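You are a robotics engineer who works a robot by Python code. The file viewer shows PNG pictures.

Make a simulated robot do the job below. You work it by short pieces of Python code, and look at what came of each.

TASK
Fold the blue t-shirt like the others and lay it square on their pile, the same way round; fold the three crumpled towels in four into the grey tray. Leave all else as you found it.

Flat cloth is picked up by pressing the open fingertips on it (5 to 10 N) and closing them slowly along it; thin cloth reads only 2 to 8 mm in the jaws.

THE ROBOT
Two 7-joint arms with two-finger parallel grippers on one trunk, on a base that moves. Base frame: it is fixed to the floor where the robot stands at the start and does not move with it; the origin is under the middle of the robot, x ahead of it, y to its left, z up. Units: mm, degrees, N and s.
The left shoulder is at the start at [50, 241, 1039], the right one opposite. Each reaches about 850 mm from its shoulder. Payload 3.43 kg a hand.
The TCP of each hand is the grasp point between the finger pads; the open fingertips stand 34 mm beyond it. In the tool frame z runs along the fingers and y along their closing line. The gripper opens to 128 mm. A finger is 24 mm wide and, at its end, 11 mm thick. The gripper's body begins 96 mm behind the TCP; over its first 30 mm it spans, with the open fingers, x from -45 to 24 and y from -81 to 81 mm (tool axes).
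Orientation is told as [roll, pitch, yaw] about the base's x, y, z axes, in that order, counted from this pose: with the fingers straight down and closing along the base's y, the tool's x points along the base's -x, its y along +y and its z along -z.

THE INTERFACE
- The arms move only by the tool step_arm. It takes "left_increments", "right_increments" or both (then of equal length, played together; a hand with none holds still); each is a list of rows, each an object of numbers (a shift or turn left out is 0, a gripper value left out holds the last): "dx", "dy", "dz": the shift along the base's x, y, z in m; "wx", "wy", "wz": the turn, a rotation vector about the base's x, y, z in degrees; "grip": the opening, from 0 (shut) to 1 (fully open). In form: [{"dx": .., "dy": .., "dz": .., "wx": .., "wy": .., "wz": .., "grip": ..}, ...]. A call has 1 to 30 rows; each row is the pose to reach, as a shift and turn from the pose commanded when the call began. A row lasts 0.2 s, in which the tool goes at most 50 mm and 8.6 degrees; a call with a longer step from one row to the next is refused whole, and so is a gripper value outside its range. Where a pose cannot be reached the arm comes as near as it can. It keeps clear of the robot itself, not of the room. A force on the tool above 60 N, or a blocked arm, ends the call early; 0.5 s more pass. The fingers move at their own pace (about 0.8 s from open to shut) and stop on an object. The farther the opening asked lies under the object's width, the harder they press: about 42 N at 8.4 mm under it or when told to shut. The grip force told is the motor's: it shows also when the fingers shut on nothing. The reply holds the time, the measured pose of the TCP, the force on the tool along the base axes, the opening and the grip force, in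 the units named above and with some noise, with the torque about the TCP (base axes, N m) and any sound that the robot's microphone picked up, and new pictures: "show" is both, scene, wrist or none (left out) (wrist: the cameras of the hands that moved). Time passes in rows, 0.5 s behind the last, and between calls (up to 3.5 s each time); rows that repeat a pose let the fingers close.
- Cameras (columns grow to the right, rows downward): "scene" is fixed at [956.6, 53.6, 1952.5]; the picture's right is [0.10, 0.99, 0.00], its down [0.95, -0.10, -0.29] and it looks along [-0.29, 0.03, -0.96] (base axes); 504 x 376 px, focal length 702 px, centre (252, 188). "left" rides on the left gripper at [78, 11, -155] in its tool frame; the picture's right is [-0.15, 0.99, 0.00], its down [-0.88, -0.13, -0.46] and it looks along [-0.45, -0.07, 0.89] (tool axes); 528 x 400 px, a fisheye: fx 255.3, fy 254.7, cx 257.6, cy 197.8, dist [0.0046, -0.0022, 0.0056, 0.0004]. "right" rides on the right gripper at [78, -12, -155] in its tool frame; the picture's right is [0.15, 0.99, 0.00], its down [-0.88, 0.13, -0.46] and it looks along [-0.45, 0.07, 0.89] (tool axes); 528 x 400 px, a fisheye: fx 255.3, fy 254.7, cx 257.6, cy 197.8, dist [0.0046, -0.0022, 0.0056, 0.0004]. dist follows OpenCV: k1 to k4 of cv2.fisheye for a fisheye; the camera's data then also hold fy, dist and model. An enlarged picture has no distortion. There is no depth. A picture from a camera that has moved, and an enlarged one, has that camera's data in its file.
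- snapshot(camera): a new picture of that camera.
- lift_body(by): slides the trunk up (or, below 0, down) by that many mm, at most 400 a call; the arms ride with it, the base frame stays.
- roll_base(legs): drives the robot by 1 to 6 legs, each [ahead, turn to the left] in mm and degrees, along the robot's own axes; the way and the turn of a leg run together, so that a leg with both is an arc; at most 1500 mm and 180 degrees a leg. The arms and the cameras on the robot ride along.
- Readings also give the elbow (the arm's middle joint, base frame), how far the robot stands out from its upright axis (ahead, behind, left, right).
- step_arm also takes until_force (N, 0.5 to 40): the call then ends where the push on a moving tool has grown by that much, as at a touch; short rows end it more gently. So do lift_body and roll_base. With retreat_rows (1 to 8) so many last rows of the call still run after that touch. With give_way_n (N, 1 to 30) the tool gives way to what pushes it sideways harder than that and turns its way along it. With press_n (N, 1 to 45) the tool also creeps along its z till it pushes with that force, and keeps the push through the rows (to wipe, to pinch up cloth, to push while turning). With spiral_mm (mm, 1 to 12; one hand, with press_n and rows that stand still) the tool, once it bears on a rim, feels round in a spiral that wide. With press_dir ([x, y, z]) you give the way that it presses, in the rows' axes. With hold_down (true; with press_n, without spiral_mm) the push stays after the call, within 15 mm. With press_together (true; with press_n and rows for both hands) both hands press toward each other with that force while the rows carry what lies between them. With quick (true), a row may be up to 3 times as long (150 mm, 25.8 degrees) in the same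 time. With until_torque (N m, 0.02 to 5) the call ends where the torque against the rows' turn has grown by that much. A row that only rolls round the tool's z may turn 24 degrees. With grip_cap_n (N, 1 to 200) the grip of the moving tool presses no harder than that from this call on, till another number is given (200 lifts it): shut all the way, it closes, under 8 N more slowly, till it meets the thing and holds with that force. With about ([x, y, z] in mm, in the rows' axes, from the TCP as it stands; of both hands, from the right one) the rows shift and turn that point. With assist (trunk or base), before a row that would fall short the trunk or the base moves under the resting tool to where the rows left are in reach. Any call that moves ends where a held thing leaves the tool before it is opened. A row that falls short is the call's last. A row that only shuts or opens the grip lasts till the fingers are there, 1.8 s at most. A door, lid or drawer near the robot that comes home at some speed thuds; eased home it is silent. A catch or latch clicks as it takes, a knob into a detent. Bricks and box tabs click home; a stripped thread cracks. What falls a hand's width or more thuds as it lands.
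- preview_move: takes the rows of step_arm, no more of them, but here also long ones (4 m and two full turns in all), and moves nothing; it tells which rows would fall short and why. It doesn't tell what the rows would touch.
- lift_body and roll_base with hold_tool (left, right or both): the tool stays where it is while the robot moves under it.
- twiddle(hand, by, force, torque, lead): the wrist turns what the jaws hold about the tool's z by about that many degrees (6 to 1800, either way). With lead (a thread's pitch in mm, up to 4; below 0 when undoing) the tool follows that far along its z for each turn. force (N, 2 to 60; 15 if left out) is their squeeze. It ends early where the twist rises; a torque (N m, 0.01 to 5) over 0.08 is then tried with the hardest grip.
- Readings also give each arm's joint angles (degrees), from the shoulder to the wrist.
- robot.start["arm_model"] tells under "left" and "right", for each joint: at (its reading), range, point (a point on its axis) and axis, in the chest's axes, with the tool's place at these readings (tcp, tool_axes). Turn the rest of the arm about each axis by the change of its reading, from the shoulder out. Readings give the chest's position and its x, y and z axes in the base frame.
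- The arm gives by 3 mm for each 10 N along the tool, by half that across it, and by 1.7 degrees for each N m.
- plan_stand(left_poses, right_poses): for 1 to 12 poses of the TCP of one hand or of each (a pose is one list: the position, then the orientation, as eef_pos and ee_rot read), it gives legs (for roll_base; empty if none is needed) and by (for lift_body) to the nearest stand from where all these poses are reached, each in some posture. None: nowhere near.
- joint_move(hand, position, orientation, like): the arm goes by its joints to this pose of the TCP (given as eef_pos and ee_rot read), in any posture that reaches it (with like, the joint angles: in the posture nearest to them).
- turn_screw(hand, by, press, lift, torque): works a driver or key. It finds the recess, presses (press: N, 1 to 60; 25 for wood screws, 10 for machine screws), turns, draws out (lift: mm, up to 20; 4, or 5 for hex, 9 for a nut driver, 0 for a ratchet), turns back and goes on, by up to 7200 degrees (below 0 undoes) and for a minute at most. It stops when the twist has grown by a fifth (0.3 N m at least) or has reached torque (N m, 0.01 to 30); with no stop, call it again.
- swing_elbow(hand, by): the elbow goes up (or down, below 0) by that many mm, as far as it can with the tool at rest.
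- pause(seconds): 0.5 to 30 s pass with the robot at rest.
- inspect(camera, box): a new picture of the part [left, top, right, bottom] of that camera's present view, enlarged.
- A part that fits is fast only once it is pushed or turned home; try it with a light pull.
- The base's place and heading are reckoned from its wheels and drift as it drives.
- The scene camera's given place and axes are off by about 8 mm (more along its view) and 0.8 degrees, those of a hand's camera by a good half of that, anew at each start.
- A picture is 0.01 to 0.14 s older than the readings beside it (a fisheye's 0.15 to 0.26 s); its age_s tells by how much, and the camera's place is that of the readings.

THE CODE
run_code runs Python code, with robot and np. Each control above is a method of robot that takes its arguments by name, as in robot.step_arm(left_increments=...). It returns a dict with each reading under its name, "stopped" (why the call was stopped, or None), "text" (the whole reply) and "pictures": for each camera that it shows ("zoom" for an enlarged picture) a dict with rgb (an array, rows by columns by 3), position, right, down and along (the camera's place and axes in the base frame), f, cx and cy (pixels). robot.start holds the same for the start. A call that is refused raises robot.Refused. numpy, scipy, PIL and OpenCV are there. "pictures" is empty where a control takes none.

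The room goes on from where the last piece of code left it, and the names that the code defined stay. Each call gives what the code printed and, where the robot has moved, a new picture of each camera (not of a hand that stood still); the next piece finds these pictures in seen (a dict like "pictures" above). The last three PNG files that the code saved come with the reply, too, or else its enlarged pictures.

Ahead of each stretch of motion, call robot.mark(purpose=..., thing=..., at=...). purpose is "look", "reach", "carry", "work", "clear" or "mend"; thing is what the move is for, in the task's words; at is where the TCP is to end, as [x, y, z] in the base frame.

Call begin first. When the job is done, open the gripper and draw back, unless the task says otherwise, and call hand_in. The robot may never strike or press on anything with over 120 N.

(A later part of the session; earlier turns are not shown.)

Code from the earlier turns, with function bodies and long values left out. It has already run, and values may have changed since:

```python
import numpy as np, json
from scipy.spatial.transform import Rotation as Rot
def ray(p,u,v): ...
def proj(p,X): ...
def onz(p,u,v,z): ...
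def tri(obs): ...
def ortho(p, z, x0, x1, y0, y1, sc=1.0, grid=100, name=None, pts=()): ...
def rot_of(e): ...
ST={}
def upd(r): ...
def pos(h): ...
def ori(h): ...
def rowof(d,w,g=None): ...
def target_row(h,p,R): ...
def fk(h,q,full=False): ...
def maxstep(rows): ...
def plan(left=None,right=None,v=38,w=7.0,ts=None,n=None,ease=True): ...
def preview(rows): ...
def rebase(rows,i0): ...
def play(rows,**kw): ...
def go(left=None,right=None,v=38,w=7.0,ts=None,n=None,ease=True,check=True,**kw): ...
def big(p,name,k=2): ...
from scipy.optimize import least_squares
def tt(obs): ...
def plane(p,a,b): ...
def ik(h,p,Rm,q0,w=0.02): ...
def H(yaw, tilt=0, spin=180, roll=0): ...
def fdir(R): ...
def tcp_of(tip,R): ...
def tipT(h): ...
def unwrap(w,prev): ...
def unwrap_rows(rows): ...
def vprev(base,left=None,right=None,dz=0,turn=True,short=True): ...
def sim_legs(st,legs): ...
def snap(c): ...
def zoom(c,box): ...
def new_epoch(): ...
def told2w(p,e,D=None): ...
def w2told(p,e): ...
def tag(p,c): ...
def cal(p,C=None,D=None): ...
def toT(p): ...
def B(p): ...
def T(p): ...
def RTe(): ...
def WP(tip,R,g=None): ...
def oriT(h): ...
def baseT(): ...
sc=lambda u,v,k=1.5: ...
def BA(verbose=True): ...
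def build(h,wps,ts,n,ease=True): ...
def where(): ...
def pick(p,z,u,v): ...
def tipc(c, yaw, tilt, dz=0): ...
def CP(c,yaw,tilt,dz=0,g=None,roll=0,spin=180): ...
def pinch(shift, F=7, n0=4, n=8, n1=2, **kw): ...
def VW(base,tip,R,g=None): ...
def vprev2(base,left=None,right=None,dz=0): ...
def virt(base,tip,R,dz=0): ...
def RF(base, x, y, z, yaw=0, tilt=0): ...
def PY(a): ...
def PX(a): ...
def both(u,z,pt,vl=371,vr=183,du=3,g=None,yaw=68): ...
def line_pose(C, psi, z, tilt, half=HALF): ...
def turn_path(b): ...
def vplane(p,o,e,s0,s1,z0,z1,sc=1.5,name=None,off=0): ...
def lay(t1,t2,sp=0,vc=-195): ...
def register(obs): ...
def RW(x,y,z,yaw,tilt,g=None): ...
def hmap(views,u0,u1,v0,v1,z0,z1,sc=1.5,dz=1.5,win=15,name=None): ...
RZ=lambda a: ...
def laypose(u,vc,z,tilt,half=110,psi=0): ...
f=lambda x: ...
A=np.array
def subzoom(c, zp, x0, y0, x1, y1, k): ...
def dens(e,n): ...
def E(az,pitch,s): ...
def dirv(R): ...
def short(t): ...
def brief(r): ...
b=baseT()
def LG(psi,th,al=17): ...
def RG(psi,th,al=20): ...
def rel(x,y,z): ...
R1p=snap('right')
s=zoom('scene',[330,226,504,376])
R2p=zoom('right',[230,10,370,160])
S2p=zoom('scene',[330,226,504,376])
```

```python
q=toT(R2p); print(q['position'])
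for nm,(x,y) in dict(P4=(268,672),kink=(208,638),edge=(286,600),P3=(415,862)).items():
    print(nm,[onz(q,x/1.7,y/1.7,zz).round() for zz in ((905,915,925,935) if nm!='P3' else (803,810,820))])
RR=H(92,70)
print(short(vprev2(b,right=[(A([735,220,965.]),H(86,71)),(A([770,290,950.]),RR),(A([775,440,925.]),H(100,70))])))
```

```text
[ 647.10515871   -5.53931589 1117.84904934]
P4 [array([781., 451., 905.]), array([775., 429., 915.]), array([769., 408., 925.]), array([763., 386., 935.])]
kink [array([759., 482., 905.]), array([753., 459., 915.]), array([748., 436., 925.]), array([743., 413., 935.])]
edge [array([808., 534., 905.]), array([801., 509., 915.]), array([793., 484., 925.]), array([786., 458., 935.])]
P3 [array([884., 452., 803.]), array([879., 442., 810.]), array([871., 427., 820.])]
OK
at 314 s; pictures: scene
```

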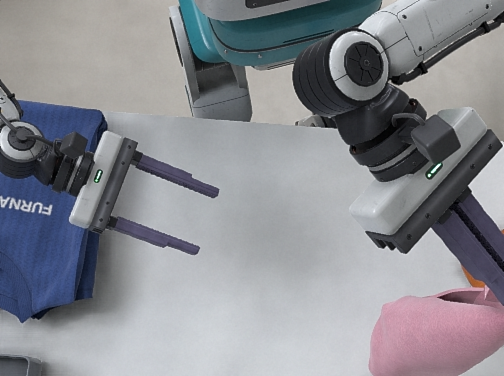

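```python
robot.mark(purpose='reach',thing='pink towel, hanging side corner',at=[round(float(x)) for x in B(tcp_of(A([770,445,930.]),H(98,72)))])
r=go(right=[WP(A([740,215,968.]),H(86,72),66),WP(A([782,305,948.]),H(95,72),56)],v=32)
where()
R3p=snap('right'); big(R3p,'a.png',2)
R4p=zoom('right',[190,30,370,210]); big(R4p,'b.png',1.7)
```

```text
t 316.1 stopped: None []
left tip [ 815.   460.5 1311.9] dir [ 0.55  0.7  -0.45] w 5.2 F [-0.9, -1.0, -1.4] q [129.2, -10.7, -93.2, 52.6, -117.7, 103.7, 80.4]
right tip [781.6 304.9 948. ] dir [-0.08  0.95 -0.3 ] w 56.0 F [1.8, -1.1, -1.5] q [90.6, 59.0, -114.3, 95.0, 0.7, 35.6, -106.2]
base [247.2 214.2  21. ] chest z 1157.8
at 316 s; pictures: scene, right, a.png, b.png
```

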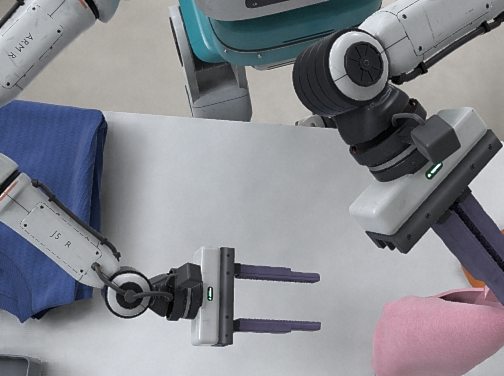

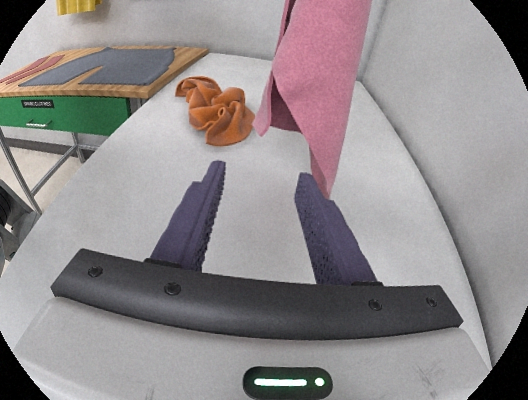

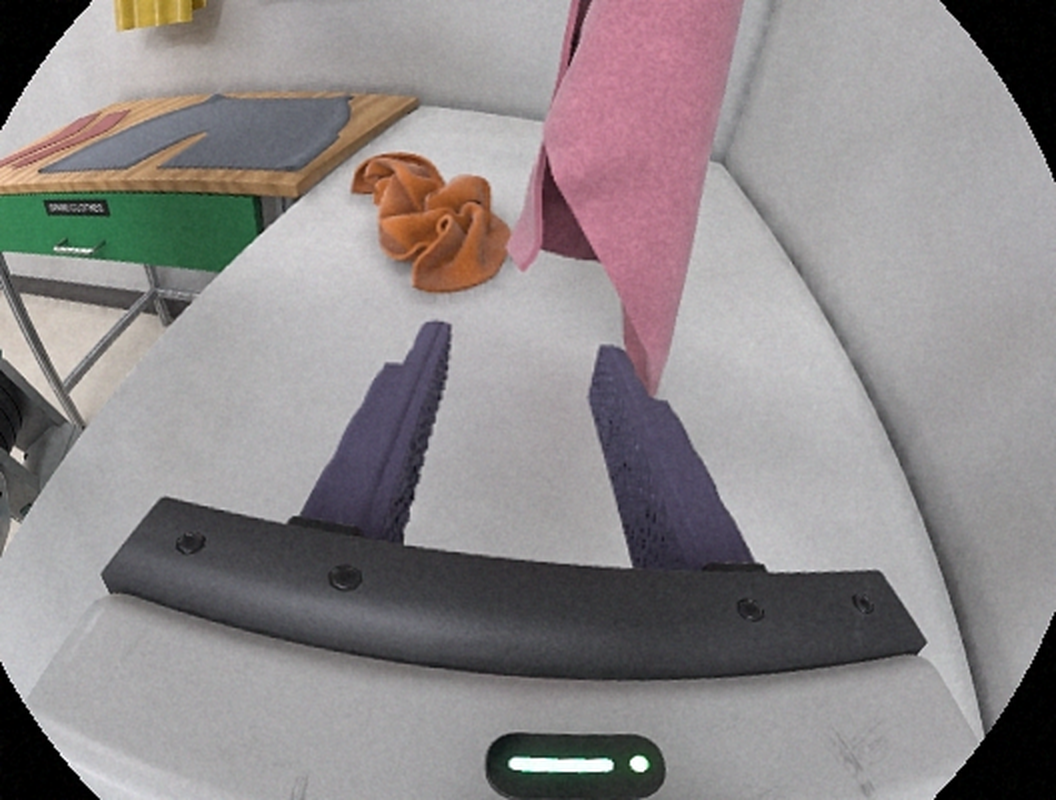

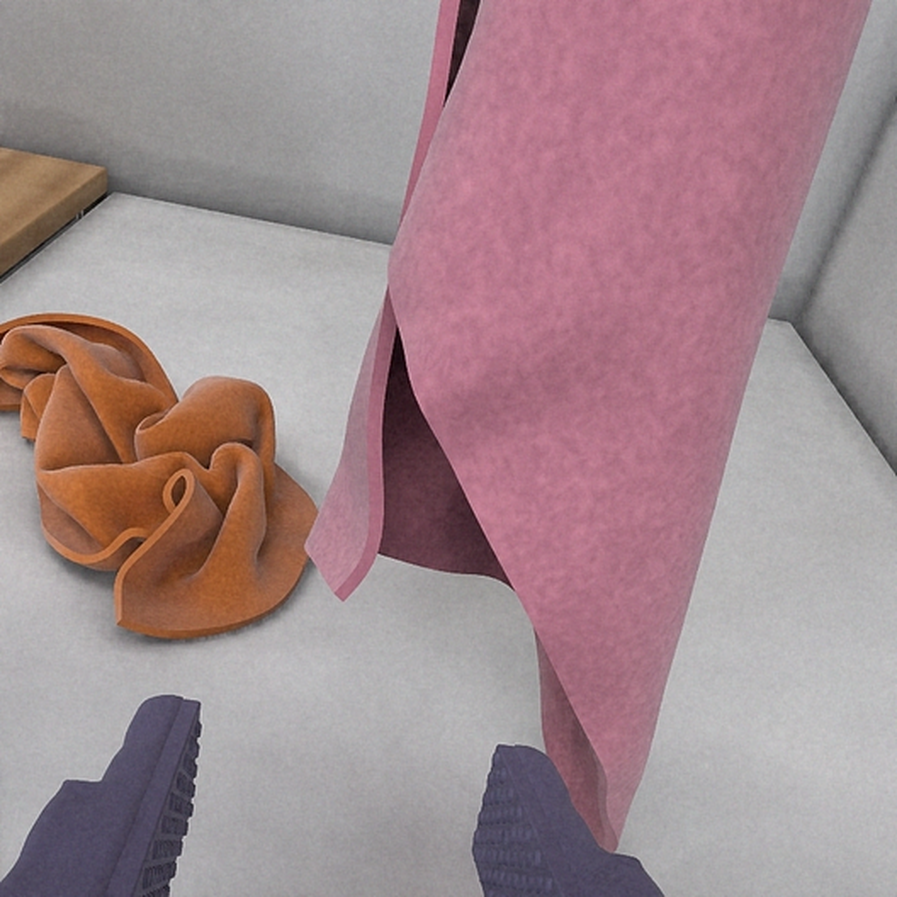

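```python
k=1.7
print('P4',tt([(R2p,268/k,672/k),(R4p,343/k,600/k)]))
print('kink',tt([(R2p,208/k,638/k),(R4p,306/k,549/k)]))
print('nearwall top',tt([(R2p,311/k,420/k),(R4p,389/k,270/k)]))
print('P3',tt([(R2p,415/k,862/k),(R4p,612/k,852/k)]))
def epi(pa,xa,pb,curve):
    c=dens(np.array(curve,float),300); best=min(((tri([(toT(pa),xa[0]/k,xa[1]/k),(toT(pb),x[0]/k,x[1]/k)])) for x in c[::2]),key=lambda r:sum(r[1])); return best[0].round(),best[1]
cv=[(343,600),(365,570),(377,535),(376,480),(375,420),(382,360),(392,300),(405,200),(435,100)]
for xa in [(280,640),(285,600),(286,540),(290,480)]: print('edge',xa,epi(R2p,xa,R4p,cv))
cv=[(389,270),(405,360),(430,420),(470,500),(515,590),(560,680),(605,770)]
for xa in [(340,490),(370,555),(400,610),(435,680)]: print('near wall',xa,epi(R2p,xa,R4p,cv))
```

```text
P4 (array([774., 427., 916.]), [0.1, 0.1])
kink (array([757., 474., 907.]), [1.4, 1.4])
nearwall top (array([ 772.,  424., 1011.]), [3.2, 3.2])
P3 (array([923., 528., 751.]), [0.0, 0.0])
edge (280, 640) (array([780., 435., 927.]), [0.2, 0.2])
edge (285, 600) (array([779., 437., 943.]), [0.2, 0.2])
edge (286, 540) (array([774., 436., 968.]), [0.0, 0.0])
edge (290, 480) (array([773., 443., 988.]), [0.1, 0.1])
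near wall (340, 490) (array([ 779.,  395., 1000.]), [0.1, 0.1])
near wall (370, 555) (array([793., 388., 982.]), [0.1, 0.1])
near wall (400, 610) (array([809., 384., 964.]), [0.1, 0.1])
near wall (435, 680) (array([830., 381., 939.]), [0.2, 0.2])
at 316 s; pictures: none, as the robot has not moved
```

```python
RR=H(100,87); tg=A([769,463,926.])
r=go(right=[WP(tg-90*dirv(RR),H(99,84),40),WP(tg-45*dirv(RR),RR,36),WP(tg,RR,36)],v=22,w=6)
where()
R5p=snap('right'); big(R5p,'a.png',2)
```

```text
t 318.8 stopped: None []
left tip [ 815.1  460.5 1311.7] dir [ 0.55  0.7  -0.45] w 5.2 F [-1.1, -1.0, -1.6] q [129.2, -10.7, -93.2, 52.7, -117.7, 103.7, 80.5]
right tip [769.2 463.4 925.7] dir [-0.18  0.98 -0.06] w 35.2 F [1.9, -2.3, -2.2] q [70.9, 31.1, -99.9, 69.8, 14.7, 41.6, -123.7]
base [247.2 214.2  21. ] chest z 1158.4
at 319 s; pictures: scene, right, a.png
```

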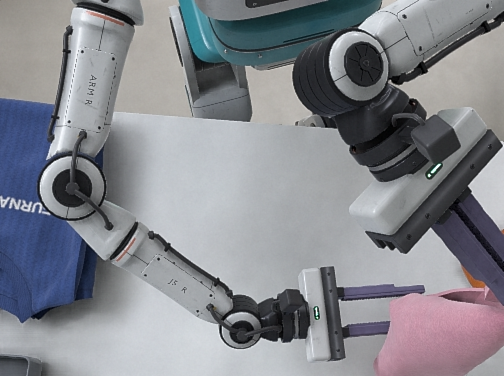

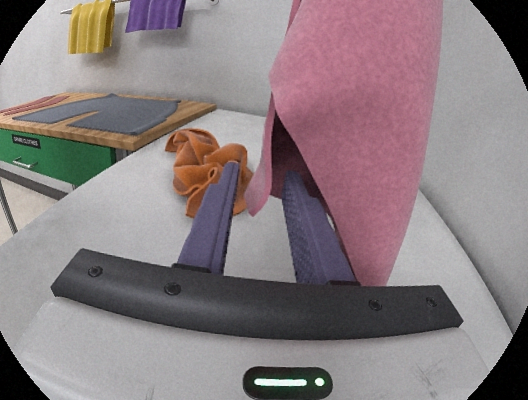

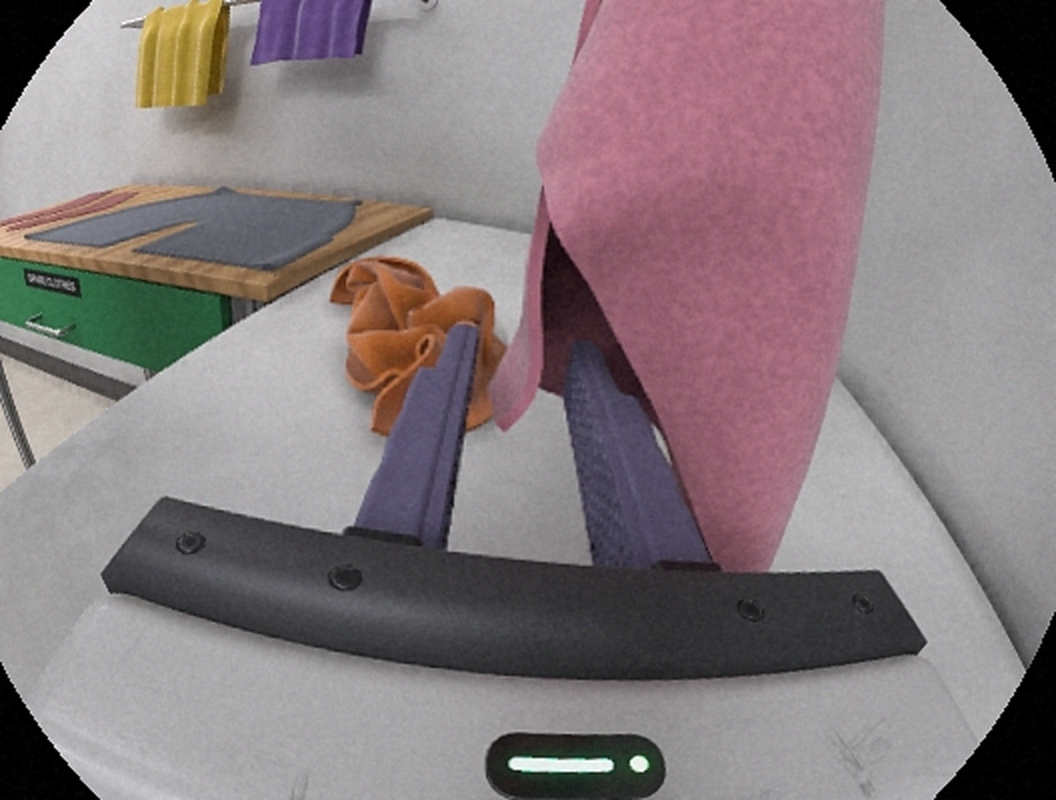

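```python
r=play({'right':[rowof([0,0,0],[0,0,0],g) for g in (0.15,0.05,0,0)]})
where()
def qv(rv):
    rv=np.array(rv,float); a=np.linalg.norm(rv); return np.r_[np.cos(a/2),rv/max(a,1e-9)*np.sin(a/2)]
def qm(a,b_): return np.r_[a[0]*b_[0]-a[1:]@b_[1:],a[0]*b_[1:]+b_[0]*a[1:]+np.cross(a[1:],b_[1:])]
def qi(a): return np.r_[a[0],-a[1:]]
yp=RZ(52).apply([0,1,0]); Q=qm(qv([0,0,np.radians(58)]),qv(yp*np.radians(153)))
RLf=RZ(21)*PY(45)*H(-70,25); RRf=RG(21,45)
QL=qv((RLf*H(52,63).inv()).as_rotvec()); QR=qv((RRf*H(100,87).inv()).as_rotvec())
print(np.degrees(2*np.arccos(QL[0])),np.degrees(2*np.arccos(QR[0])))
print(qm(qm(QR,Q),qi(QL)).round(2),'want',np.r_[0,RZ(21).apply([0,-1,0])].round(2))
```

```text
t 321.7 stopped: None []
left tip [ 815.1  460.6 1311.8] dir [ 0.55  0.7  -0.45] w 5.2 F [-1.2, -1.0, -1.6] q [129.2, -10.7, -93.2, 52.7, -117.7, 103.7, 80.5]
right tip [769.5 463.1 925.5] dir [-0.18  0.98 -0.06] w 3.2 F [2.2, -2.4, -2.2] q [70.9, 31.2, -99.9, 69.8, 14.7, 41.6, -123.7]
base [247.2 214.2  21. ] chest z 1158.4
95.38855487400286 76.16796396388104
[-0.08 -0.48  0.86 -0.15] want [ 0.    0.36 -0.93  0.  ]
at 322 s; pictures: scene, right
```

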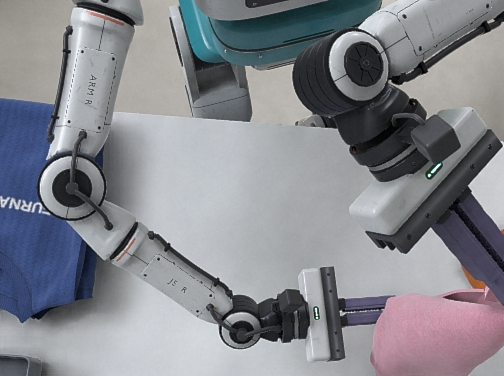

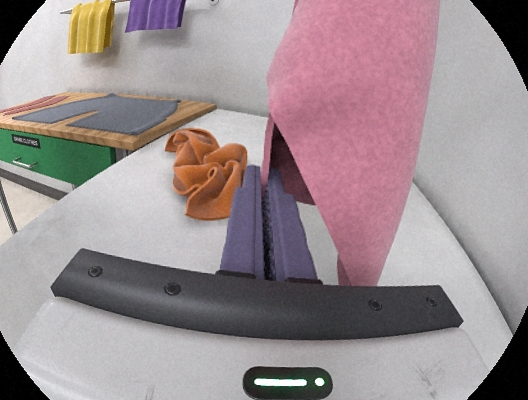

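```python
def LG2(s_,th,al): return RZ(21)*PY(th)*H(s_,-al)
for s_,al in [(90,20),(90,40),(70,20),(70,40),(50,30),(110,30)]:
  for th in (10,30):
    pl=[(580,1170,th+10),(580,1080,th),(740,950,th),(670,900,th),(540,820,th)]
    Ls=[(A([790,480,1290.]),H(70,40))]+[(rel(x,80,z),LG2(s_,t_,al)) for x,z,t_ in pl]; Rs=[(A([800,260,1030.]),H(100,60))]+[(rel(x,-300,z),RG(21,t_)) for (x,z,_),t_ in zip(pl,(40,35,30,38,45))]
    print(s_,al,th,short(vprev2(b,left=Ls,right=Rs))[:140])
```

```text
90 20 10 left hand would fall short: row 1, 2, 4 (row 1: the arm would meet the robot's body; short by 25.0 mm and 25.0 degrees; another posture of t
90 20 30 left hand would fall short: row 1, 2 (row 1: the arm would meet the robot's body; short by 25.0 mm and 25.0 degrees; another posture of the 
90 40 10 left hand would fall short: row 1, 2, 4, 5 (row 1: the arm would meet the robot's body; short by 25.0 mm and 25.0 degrees; another posture o
90 40 30 left hand would fall short: row 1, 2 (row 1: the arm would meet the robot's body; short by 25.0 mm and 25.0 degrees; another posture of the 
70 20 10 left hand would fall short: row 1, 2, 4, 5 (row 1: the arm would meet the robot's body; short by 25.0 mm and 25.0 degrees; another posture o
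70 20 30 left hand would fall short: row 1, 2 (row 1: the arm would meet the robot's body; short by 25.0 mm and 25.0 degrees; another posture of the 
70 40 10 left hand would fall short: row 1, 2, 4, 5 (row 1: the arm would meet the robot's body; short by 25.0 mm and 25.0 degrees; another posture o
70 40 30 left hand would fall short: row 1, 2, 4 (row 1: the arm would meet the robot's body; short by 25.0 mm and 25.0 degrees; another posture of t
50 30 10 left hand would fall short: row 1, 2, 4, 5, 6 (row 1: the arm would meet the robot's body; short by 25.0 mm and 25.0 degrees; another postur
50 30 30 left hand would fall short: row 1, 2, 4, 5 (row 1: the arm would meet the robot's body; short by 25.0 mm and 25.0 degrees; another posture o
110 30 10 left hand would fall short: row 1, 2 (row 1: the arm would meet the robot's body; short by 25.0 mm and 25.0 degrees; another posture of the 
110 30 30 left hand would fall short: row 1, 2 (row 1: the arm would meet the robot's body; short by 25.0 mm and 25.0 degrees; another posture of the
at 322 s; pictures: scene
```

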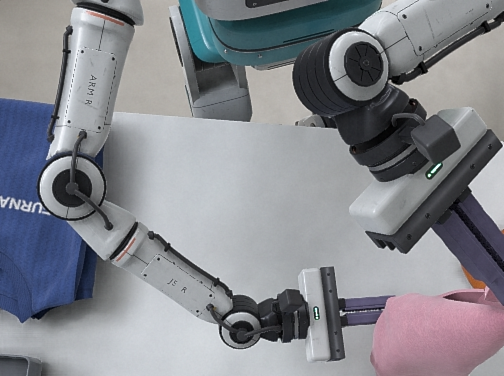

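```python
for s_,al in [(90,20),(90,35),(105,25),(75,20)]:
  for thh in (45,60):
    pl=[(560,1170,thh),(570,1080,thh-10),(730,950,35),(660,900,32),(540,820,30)]
    Ls=[(rel(x,90,z),LG2(s_,t_,al)) for x,z,t_ in pl]; Rs=[(rel(x,-290,z),RG(21,t_)) for (x,z,_),t_ in zip(pl,(45,38,32,38,45))]
    print(s_,al,thh,short(vprev2(b,left=Ls,right=Rs))[:140])
```

```text
90 20 45 OK
90 20 60 OK
90 35 45 OK
90 35 60 OK
105 25 45 OK
105 25 60 OK
75 20 45 OK
75 20 60 OK
at 322 s; pictures: scene
```

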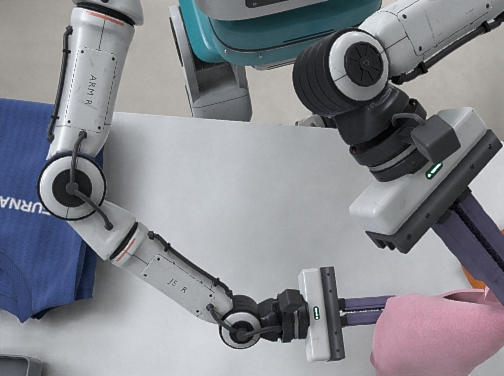

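```python
from scipy.spatial.transform import Slerp
def sl(R0,R1,t): return Slerp([0,1],Rot.concatenate([R0,R1]))(t)
RLh=LG2(100,45,25); RRh=RG(21,45)
robot.mark(purpose='work',thing='pink towel: spread by its long edge',at=[round(float(x)) for x in B(tcp_of(rel(560,-280,1170),RRh))])
Ls=[WP(A([805,468,1305.]),sl(H(52,63),RLh,0.2)),WP(A([778,485,1275.]),sl(H(52,63),RLh,0.55)),WP(rel(560,90,1170),RLh)]
Rs=[WP(A([795,350,975.]),sl(H(100,87),RRh,0.2)),WP(A([840,220,1080.]),sl(H(100,87),RRh,0.55)),WP(rel(560,-280,1170),RRh)]
r=go(left=Ls,right=Rs,v=30,w=6)
where()
big(snap('scene'),'a.png',2); big(snap('left'),'b.png',2); big(snap('right'),'c.png',2)
```

```text
t 326.4 stopped: None []
left tip [ 737.9  498.6 1170. ] dir [ 0.8  -0.14 -0.59] w 4.8 F [0.7, 0.3, 0.9] q [95.5, 46.2, -62.3, 114.1, -106.5, 74.6, 159.0]
right tip [ 870.   153.8 1170.7] dir [ 0.5   0.56 -0.66] w 2.8 F [3.1, -3.1, -2.5] q [145.1, 67.7, -120.5, 105.4, -72.9, 57.5, -61.6]
base [247.2 214.2  21. ] chest z 1158.1
at 327 s; pictures: scene, right, left, a.png, b.png, c.png
```

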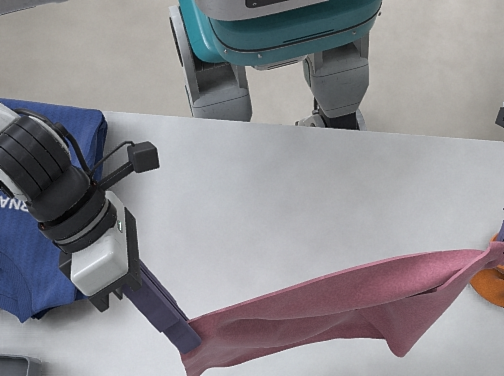

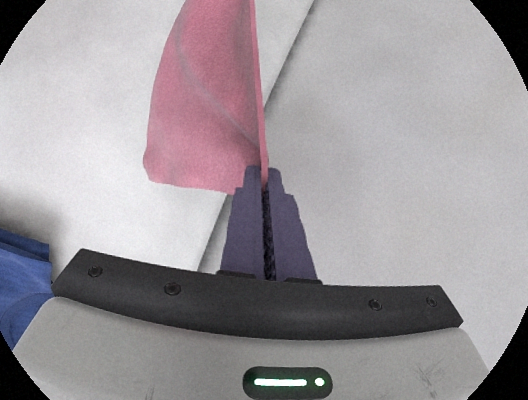

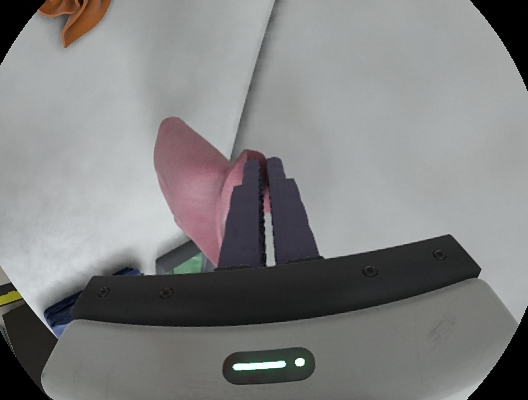

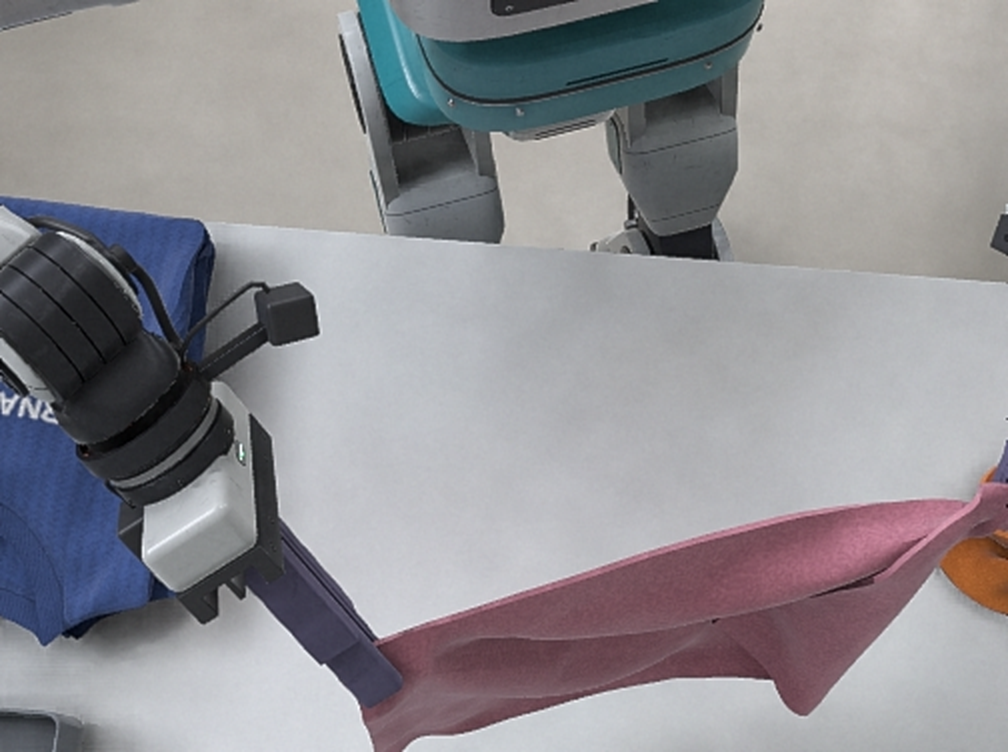

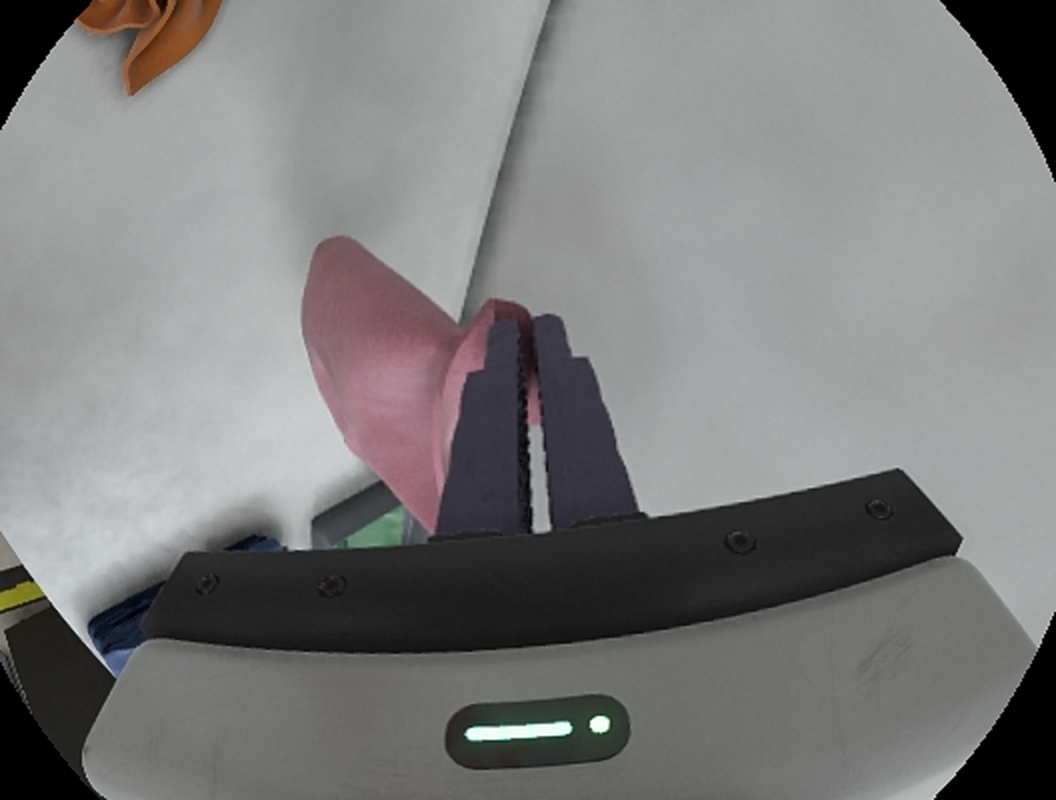

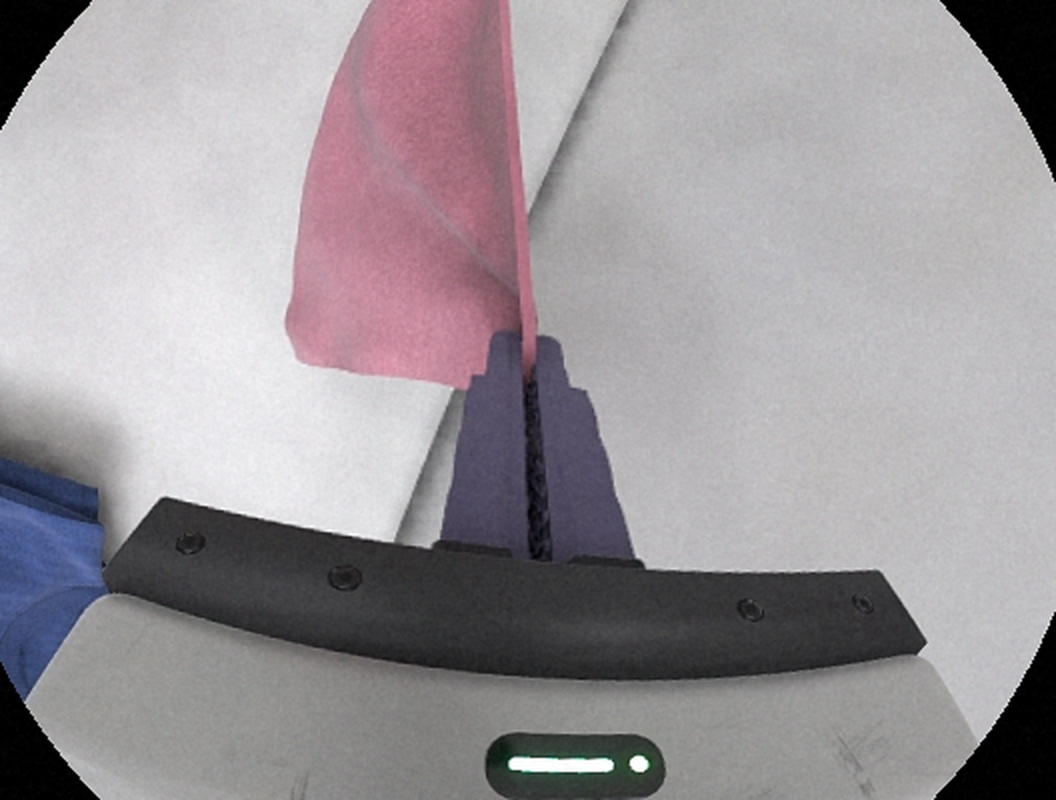

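```python
s=zoom('scene',[320,215,504,376]); big(s,'a.png',1.9)
z=zoom('left',[130,100,310,280]); big(z,'b.png',1.6)
z=zoom('right',[120,0,320,200]); big(z,'c.png',1.6)
```

```text
at 328 s; pictures: a.png, b.png, c.png
```

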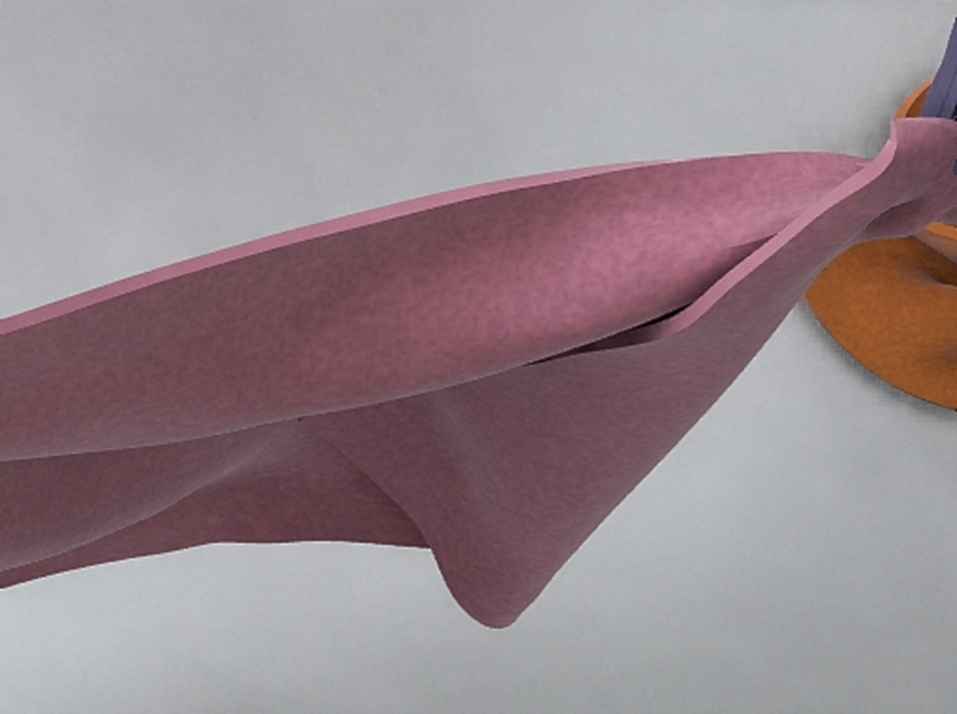

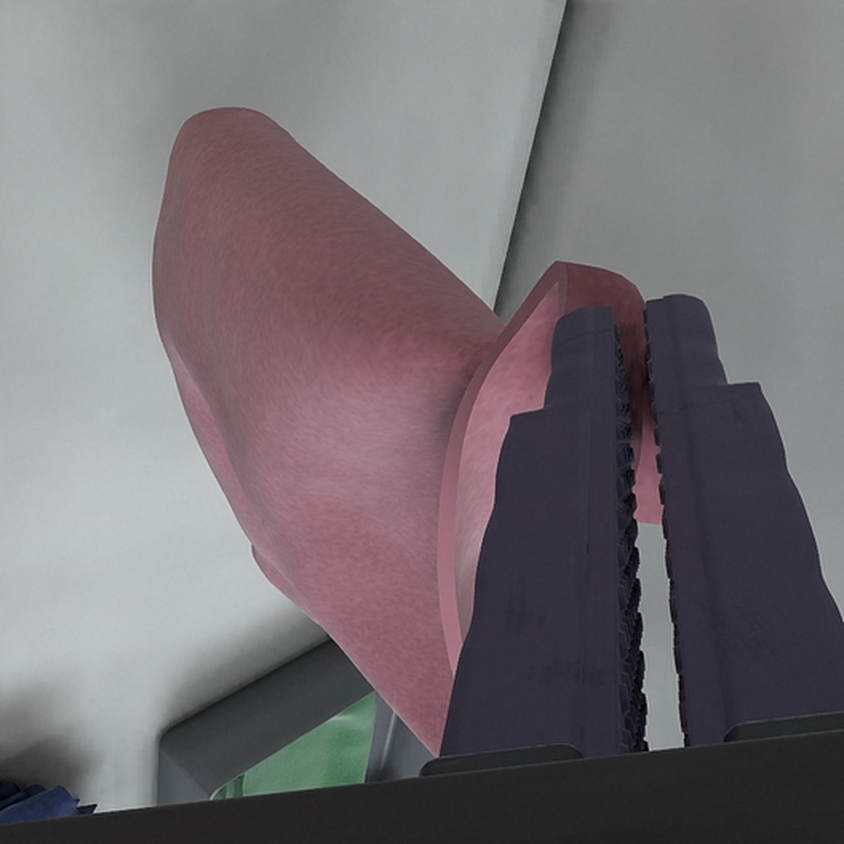

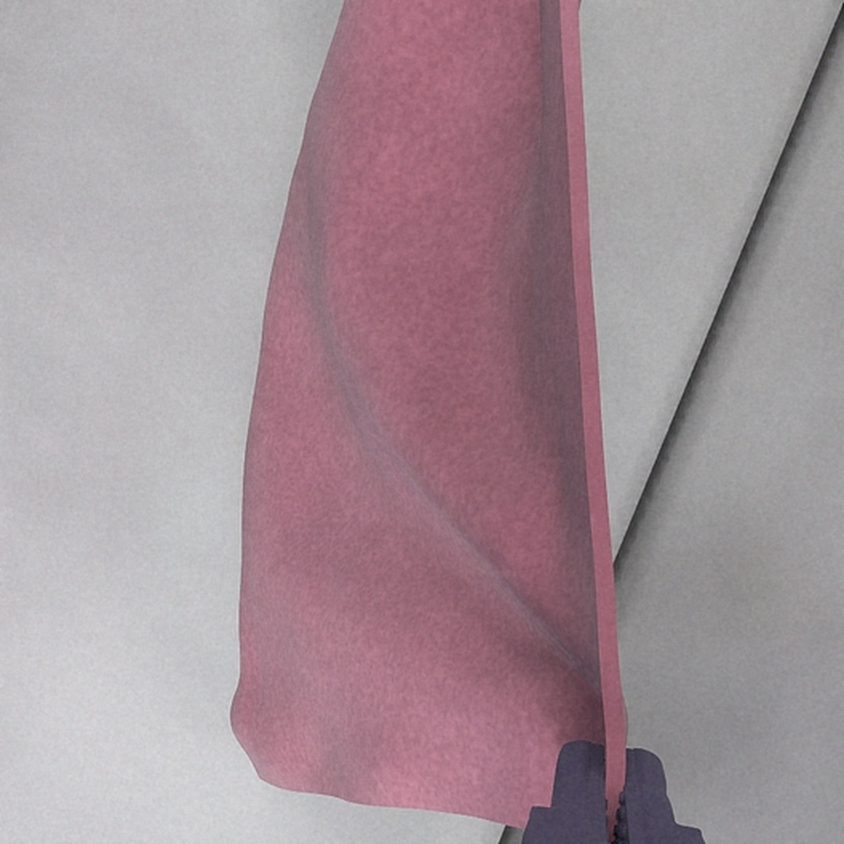

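```python
AM=robot.start['arm_model']; print(AM['left']); print(ST['chest position'],ST['chest axes'],ST['left_joint angles'],ST['left_eef_pos'],ST['left_ee_rot'])
```

```text
{'at': [127.07, 40.91, -113.52, 77.15, -63.98, 98.23, -147.61], 'range': [[-66.0, 170.0], [-23.0, 147.0], [-147.0, 147.0], [2.0, 144.0], [-164.0, 164.0], [-115.0, 115.0], [-172.0, 172.0]], 'point': [[50.0, 176.7, 0.0], [50.0, 241.1, 0.0], [106.1, 302.0, 42.4], [251.3, 430.3, 142.1], [340.1, 395.3, 164.6], [510.6, 287.1, 193.9], [510.7, 287.1, 138.9]], 'axis': [[0.0, -1.0, 0.0], [-0.6027, 0.0, 0.7979], [-0.6031, -0.6548, -0.4555], [0.3441, 0.3016, -0.8892], [-0.8358, 0.53, -0.1437], [0.5355, 0.8446, 0.0004], [-0.0007, 0.0, 1.0]], 'slides': [False, False, False, False, False, False, False], 'tcp': [510.8, 287.1, -42.1], 'tool_axes': [[-1.0, -0.0002, -0.0007], [-0.0002, 1.0, 0.0], [0.0007, 0.0, -1.0]]}
[289.6, 171.7, 1158.1] [[0.9807, 0.1957, -0.0001], [-0.1957, 0.9807, 0.0], [0.0001, 0.0, 1.0]] [95.5, 46.2, -62.3, 114.1, -106.5, 74.6, 159.0] [792.4, 381.1, 1190.1] [49.7, -24.1, -90.4]
at 328 s; pictures: none, as the robot has not moved
```

```python
def FKc(h,q,all_=False):
    m=AM[h]; Rr=Rot.identity(); t=np.zeros(3); pts=[]
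    for i in range(7):
        a=np.array(m['axis'][i]); a/=np.linalg.norm(a); p0=np.array(m['point'][i]); pts.append(Rr.apply(p0)+t)
        Ri=Rot.from_rotvec(a*np.radians(q[i]-m['at'][i])); ti=p0-Ri.apply(p0)
        t=Rr.apply(ti)+t; Rr=Rr*Ri
    p=Rr.apply(m['tcp'])+t; Ax=Rr.apply(np.array(m['tool_axes']))
    return (p,Ax,np.array(pts)) if all_ else (p,Ax)
def FKb(h,q):
    C=np.array(ST['chest axes']); o=np.array(ST['chest position']); p,Ax,pts=FKc(h,q,True); return p@C+o,Ax@C,pts@C+o
q0=np.array(ST['left_joint angles']); p,Ax,pts=FKb('left',q0); print(p.round(1),ST['left_eef_pos'],Ax.round(2), (ori('left').apply([[-1,0,0],[0,1,0],[0,0,-1]])).round(2))
def FKT(h,q):
    p,Ax,pts=FKb(h,q); Rm=Rot.from_matrix(np.c_[-Ax[0],Ax[1],-Ax[2]]); 
    return T(p+34*Ax[2]),RTe().inv()*Rm,np.array([T(x) for x in pts])
print(FKT('left',q0)[0].round(1),tipT('left'))
def IKT(h,tip,R,qs,wq=0.02):
    rg=np.array(AM[h]['range'])
    def res(q):
        t_,R_,_=FKT(h,q); return np.r_[t_-tip,np.degrees((R_*R.inv()).as_rotvec())*3,wq*(q-qs)]
    r_=least_squares(res,np.clip(qs,rg[:,0]+1,rg[:,1]-1),bounds=(rg[:,0],rg[:,1])); return r_.x,np.abs(r_.fun[:6]).max()
qf=q0+[0,0,0,0,180,-150,-15]
for s_ in (-90,-105):
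    qq=qf.copy()
    for x,z_,th in [(560,1170,45),(570,1080,35),(730,950,32),(660,900,36),(540,820,45)]:
        qq,e=IKT('left',rel(x,90,z_),RZ(21)*PY(th)*H(s_,25),qq); print(s_,x,z_,qq.round(),round(e,1))
```

```text
[ 792.6  381.4 1190.7] [792.4, 381.1, 1190.1] [[ 0.01  0.91 -0.41]
 [ 0.65  0.31  0.7 ]
 [ 0.76 -0.27 -0.59]] [[ 0.01  0.91 -0.41]
 [ 0.65  0.31  0.7 ]
 [ 0.76 -0.27 -0.59]]
[ 738.   499.  1170.6] [ 737.87134713  498.62316205 1170.02599825]
-90 560 1170 [ 96.  44. -61. 110.  78. -77. 146.] 0.0
-90 570 1080 [ 89.  44. -65. 106.  79. -74. 144.] 0.0
-90 730 950 [ 80.  24. -69.  60.  80. -60. 114.] 0.0
-90 660 900 [ 69.  37. -70.  87.  66. -54. 131.] 0.0
-90 540 820 [ 43.  49. -67. 116.  28. -47. 152.] 0.0
-105 560 1170 [ 99.  41. -62. 103.  84. -82. 128.] 0.0
-105 570 1080 [ 91.  40. -65.  99.  85. -80. 126.] 0.0
-105 730 950 [ 83.  18. -69.  48.  84. -67.  94.] 0.0
-105 660 900 [ 73.  34. -71.  81.  73. -60. 111.] 0.0
-105 540 820 [ 50.  48. -70. 114.  40. -51. 134.] 0.0
at 328 s; pictures: none, as the robot has not moved
```

```python
RLf=RZ(21)*PY(45)*H(-98,25); tipf=rel(560,85,1170)
qf,e=IKT('left',tipf,RLf,A([97,43,-61,107,81,-79,138.])); print(qf.round(),e)
tr=tipT('right')
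def show(qa,qb):
    for t_ in np.linspace(0,1,6):
        tp,R_,pts=FKT('left',qa+(qb-qa)*t_); print('  ',tp.round(),'dist',round(np.linalg.norm(tp-tr)),'dir',dirv(R_).round(2),'elbow',pts[3].round(),'wrist',pts[5].round())
show(q0,qf)
qm_=(q0+qf)/2; tgt_=rel(560,65,1175)
def res(x):
    q=qm_.copy(); q[:4]=x; return np.r_[FKT('left',q)[0]-tgt_,0.3*(x-qm_[:4])]
x=least_squares(res,qm_[:4],bounds=(np.array(AM['left']['range'])[:4,0]+3,np.array(AM['left']['range'])[:4,1]-5)).x; qm_[:4]=x; print(qm_.round())
show(q0,qm_); print(); show(qm_,qf)
```

```text
[ 97.  42. -62. 106.  81. -80. 137.] 0.0004360311933363872
   [ 738.  499. 1171.] dist 370 dir [ 0.8  -0.14 -0.59] elbow [ 346.  734. 1189.] wrist [ 523.  536. 1330.]
   [ 681.  327. 1260.] dist 272 dir [ 0.56 -0.78 -0.28] elbow [ 350.  732. 1191.] wrist [ 528.  537. 1335.]
   [ 662.  317. 1424.] dist 366 dir [ 0.48 -0.82  0.31] elbow [ 354.  730. 1193.] wrist [ 533.  538. 1340.]
   [ 740.  425. 1482.] dist 433 dir [ 0.75 -0.42  0.51] elbow [ 357.  727. 1195.] wrist [ 538.  540. 1345.]
   [ 811.  506. 1356.] dist 403 dir [ 0.99 -0.13  0.03] elbow [ 361.  725. 1197.] wrist [ 543.  541. 1350.]
   [ 740.  494. 1170.] dist 365 dir [ 0.71 -0.18 -0.68] elbow [ 365.  723. 1199.] wrist [ 548.  542. 1354.]
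[ 79.  64. -78. 119. -13.  -3. 148.]
   [ 738.  499. 1171.] dist 370 dir [ 0.8  -0.14 -0.59] elbow [ 346.  734. 1189.] wrist [ 523.  536. 1330.]
   [ 709.  424. 1140.] dist 316 dir [ 0.66 -0.48 -0.58] elbow [ 330.  742. 1175.] wrist [ 530.  553. 1296.]
   [ 683.  375. 1150.] dist 290 dir [ 0.56 -0.72 -0.41] elbow [ 313.  749. 1162.] wrist [ 533.  570. 1261.]
   [ 683.  366. 1181.] dist 283 dir [ 0.56 -0.81 -0.16] elbow [ 295.  755. 1150.] wrist [ 532.  586. 1225.]
   [ 710.  403. 1200.] dist 297 dir [ 0.68 -0.73  0.04] elbow [ 276.  759. 1141.] wrist [ 526.  600. 1189.]
   [ 747.  475. 1175.] dist 344 dir [ 0.86 -0.51  0.08] elbow [ 256.  763. 1133.] wrist [ 516.  614. 1154.]

   [ 747.  475. 1175.] dist 344 dir [ 0.86 -0.51  0.08] elbow [ 256.  763. 1133.] wrist [ 516.  614. 1154.]
   [ 788.  523. 1227.] dist 383 dir [ 0.95 -0.3   0.13] elbow [ 280.  758. 1142.] wrist [ 533.  603. 1192.]
   [ 812.  558. 1241.] dist 415 dir [ 0.99 -0.12  0.03] elbow [ 304.  753. 1153.] wrist [ 544.  590. 1232.]
   [ 816.  565. 1225.] dist 418 dir [ 0.98 -0.04 -0.18] elbow [ 326.  745. 1166.] wrist [ 550.  575. 1273.]
   [ 793.  540. 1195.] dist 395 dir [ 0.9  -0.07 -0.44] elbow [ 346.  735. 1182.] wrist [ 552.  559. 1314.]
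   [ 740.  494. 1170.] dist 365 dir [ 0.71 -0.18 -0.68] elbow [ 365.  723. 1199.] wrist [ 548.  542. 1354.]
at 328 s; pictures: none, as the robot has not moved
```

```python
tipf=rel(555,35,1170)
qf,e=IKT('left',tipf,RLf,qf); qm_=(q0+qf)/2; qm_[5]=0; tgt_=rel(545,15,1178)
x=least_squares(res,qm_[:4],bounds=(np.array(AM['left']['range'])[:4,0]+3,np.array(AM['left']['range'])[:4,1]-5)).x; qm_[:4]=x; print(qm_.round(),qf.round())
show(q0,qm_); show(qm_,qf)
def JM(h,q):
    p,Ax,_=FKb(h,q); Rm=Rot.from_matrix(np.c_[-Ax[0],Ax[1],-Ax[2]])
    r=upd(robot.joint_move(hand=h,position=[float(x) for x in p],orientation=[float(x) for x in Rm.as_euler('xyz',degrees=True)],like=[float(x) for x in q])); brief(r); return r
p,Ax,_=FKb('left',q0); print(Rot.from_matrix(np.c_[-Ax[0],Ax[1],-Ax[2]]).as_euler('xyz',degrees=True),ST['left_ee_rot'])
```

```text
[ 81.  58. -79. 117. -14.   0. 151.] [ 99.  34. -64. 105.  78. -80. 143.]
   [ 738.  499. 1171.] dist 370 dir [ 0.8  -0.14 -0.59] elbow [ 346.  734. 1189.] wrist [ 523.  536. 1330.]
   [ 710.  418. 1139.] dist 310 dir [ 0.65 -0.48 -0.58] elbow [ 336.  740. 1176.] wrist [ 534.  547. 1297.]
   [ 684.  361. 1147.] dist 279 dir [ 0.53 -0.73 -0.43] elbow [ 326.  745. 1164.] wrist [ 540.  558. 1262.]
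   [ 682.  343. 1177.] dist 267 dir [ 0.51 -0.84 -0.19] elbow [ 315.  749. 1152.] wrist [ 543.  569. 1227.]
   [ 709.  366. 1197.] dist 268 dir [ 0.61 -0.79  0.02] elbow [ 302.  752. 1142.] wrist [ 543.  579. 1192.]
   [ 751.  423. 1178.] dist 295 dir [ 0.79 -0.61  0.08] elbow [ 290.  756. 1132.] wrist [ 538.  588. 1156.]
   [ 751.  423. 1178.] dist 295 dir [ 0.79 -0.61  0.08] elbow [ 290.  756. 1132.] wrist [ 538.  588. 1156.]
   [ 797.  464. 1235.] dist 325 dir [ 0.9  -0.4   0.15] elbow [ 315.  749. 1143.] wrist [ 553.  573. 1195.]
   [ 826.  496. 1251.] dist 354 dir [ 0.97 -0.22  0.06] elbow [ 338.  739. 1157.] wrist [ 563.  555. 1235.]
   [ 832.  504. 1234.] dist 358 dir [ 0.98 -0.12 -0.15] elbow [ 360.  728. 1172.] wrist [ 567.  536. 1275.]
   [ 809.  483. 1201.] dist 336 dir [ 0.9  -0.12 -0.42] elbow [ 380.  715. 1190.] wrist [ 567.  515. 1315.]
   [ 753.  446. 1170.] dist 315 dir [ 0.71 -0.18 -0.68] elbow [ 397.  699. 1209.] wrist [ 561.  493. 1354.]
[ 49.7377583  -24.07565358 -90.37281773] [49.7, -24.1, -90.4]
at 328 s; pictures: none, as the robot has not moved
```

```python
qm_=(q0+qf)/2; qm_[5]=-10; tgt_=rel(545,15,1178)
x=least_squares(res,qm_[:4],bounds=(np.array(AM['left']['range'])[:4,0]+3,np.array(AM['left']['range'])[:4,1]-5)).x; qm_[:4]=x; print(qm_.round())
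robot.mark(purpose='mend',thing='pink towel: untwist the left corner',at=[round(float(x)) for x in B(tcp_of(tipf,RLf))])
r=JM('left',qm_); where()
if not r['stopped'] and np.abs(np.array(ST['left_joint angles'])-qm_).max()<25:
    r=JM('left',qf); where()
big(snap('scene'),'a.png',2); big(snap('left'),'b.png',2); big(snap('right'),'c.png',2)
```

```text
[ 80.  58. -80. 121. -14. -10. 151.]
Traceback (most recent call last):
  File "code152", line 4, in <module>
    r=JM('left',qm_); where()
  File "code151", line 7, in JM
    r=upd(robot.joint_move(hand=h,position=[float(x) for x in p],orientation=[float(x) for x in Rm.as_euler('xyz',degrees=True)],like=[float(x) for x in q])); brief(r); return r
          ~~~~~~~~~~~~~~~~^^^^^^^^^^^^^^^^^^^^^^^^^^^^^^^^^^^^^^^^^^^^^^^^^^^^^^^^^^^^^^^^^^^^^^^^^^^^^^^^^^^^^^^^^^^^^^^^^^^^^^^^^^^^^^^^^^^^^^^^^^^^^^^^^^
Refused: it found no way there; nothing moved
at 328 s; pictures: scene
```

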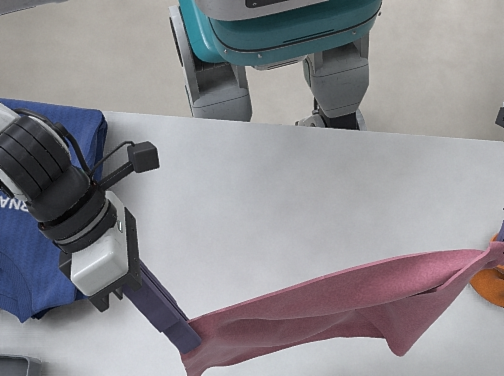

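```python
def flip_path(n=26,inw=60):
    out=[]; x=q0[:4].copy(); t0=tipT('left')
    for t_ in np.linspace(0,1,n+1)[1:]:
        q=q0+(qf-q0)*t_; tg=t0+(tipf-t0)*min(1,t_*2.5)
        def rs(x):
            qq=q.copy(); qq[:4]=x; return np.r_[FKT('left',qq)[0]-tg,0.3*(x-q[:4])]
        x=least_squares(rs,x,bounds=(np.array(AM['left']['range'])[:4,0]+3,np.array(AM['left']['range'])[:4,1]-5)).x; q[:4]=x
        tp,R_,_=FKT('left',q); out.append((tp,R_,q))
    return out
FP=flip_path(28)
print([round(np.degrees((FP[i+1][1]*FP[i][1].inv()).magnitude()),1) for i in range(len(FP)-1)])
for x_ in FP[::4]: print(x_[2].round(),x_[0].round())
rr=robot.preview_move(left_increments=unwrap_rows([target_row('left',*WP(t_,R_)[:2]) for t_,R_,_ in FP]))
print(rr['text'], [k for k in rr])
```

```text
[np.float64(8.1), np.float64(8.3), np.float64(8.4), np.float64(8.4), np.float64(8.4), np.float64(8.4), np.float64(8.3), np.float64(8.2), np.float64(8.1), np.float64(8.0), np.float64(7.8), np.float64(7.5), np.float64(7.2), np.float64(6.8), np.float64(6.4), np.float64(6.0), np.float64(5.6), np.float64(5.3), np.float64(5.1), np.float64(4.9), np.float64(4.9), np.float64(5.0), np.float64(5.3), np.float64(5.7), np.float64(6.3), np.float64(7.1), np.float64(8.1)]
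[  95.   48.  -63.  112. -100.   69.  158.] [ 739.  494. 1170.]
[ 91.  55. -68. 105. -74.  47. 156.] [ 745.  475. 1170.]
[ 85.  59. -75. 107. -47.  25. 154.] [ 750.  456. 1170.]
[ 80.  60. -79. 116. -21.   3. 152.] [ 753.  446. 1170.]
[ 81.  59. -79. 125.   5. -20. 149.] [ 753.  446. 1170.]
[ 86.  54. -75. 129.  32. -42. 147.] [ 753.  446. 1170.]
[ 94.  45. -69. 122.  58. -64. 145.] [ 753.  446. 1170.]
every row is in reach ['stopped', 'text', 'every row is in reach', 'pictures']
at 328 s; pictures: scene
```

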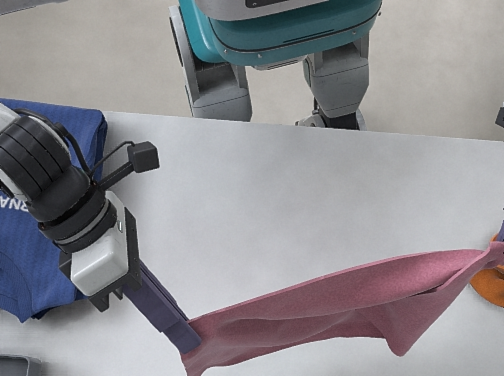

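```python
rows=unwrap_rows([target_row('left',*WP(t_,R_)[:2]) for t_,R_,_ in FP])
r=play({'left':rows}); where()
big(snap('scene'),'a.png',2); big(snap('left'),'b.png',2); big(snap('right'),'c.png',2)
```

```text
t 334.3 stopped: None []
left tip [ 752.9  446.1 1170.5] dir [ 0.71 -0.17 -0.68] w 4.4 F [-2.0, -0.1, 0.9] q [111.7, 37.7, -79.3, 104.8, 85.2, -70.1, 145.1]
right tip [ 870.   153.9 1170.5] dir [ 0.5   0.56 -0.66] w 2.8 F [3.2, -1.4, -1.7] q [145.2, 67.6, -120.4, 105.1, -72.6, 57.7, -61.8]
base [247.2 214.2  21. ] chest z 1155.7
at 335 s; pictures: scene, left, a.png, b.png, c.png
```

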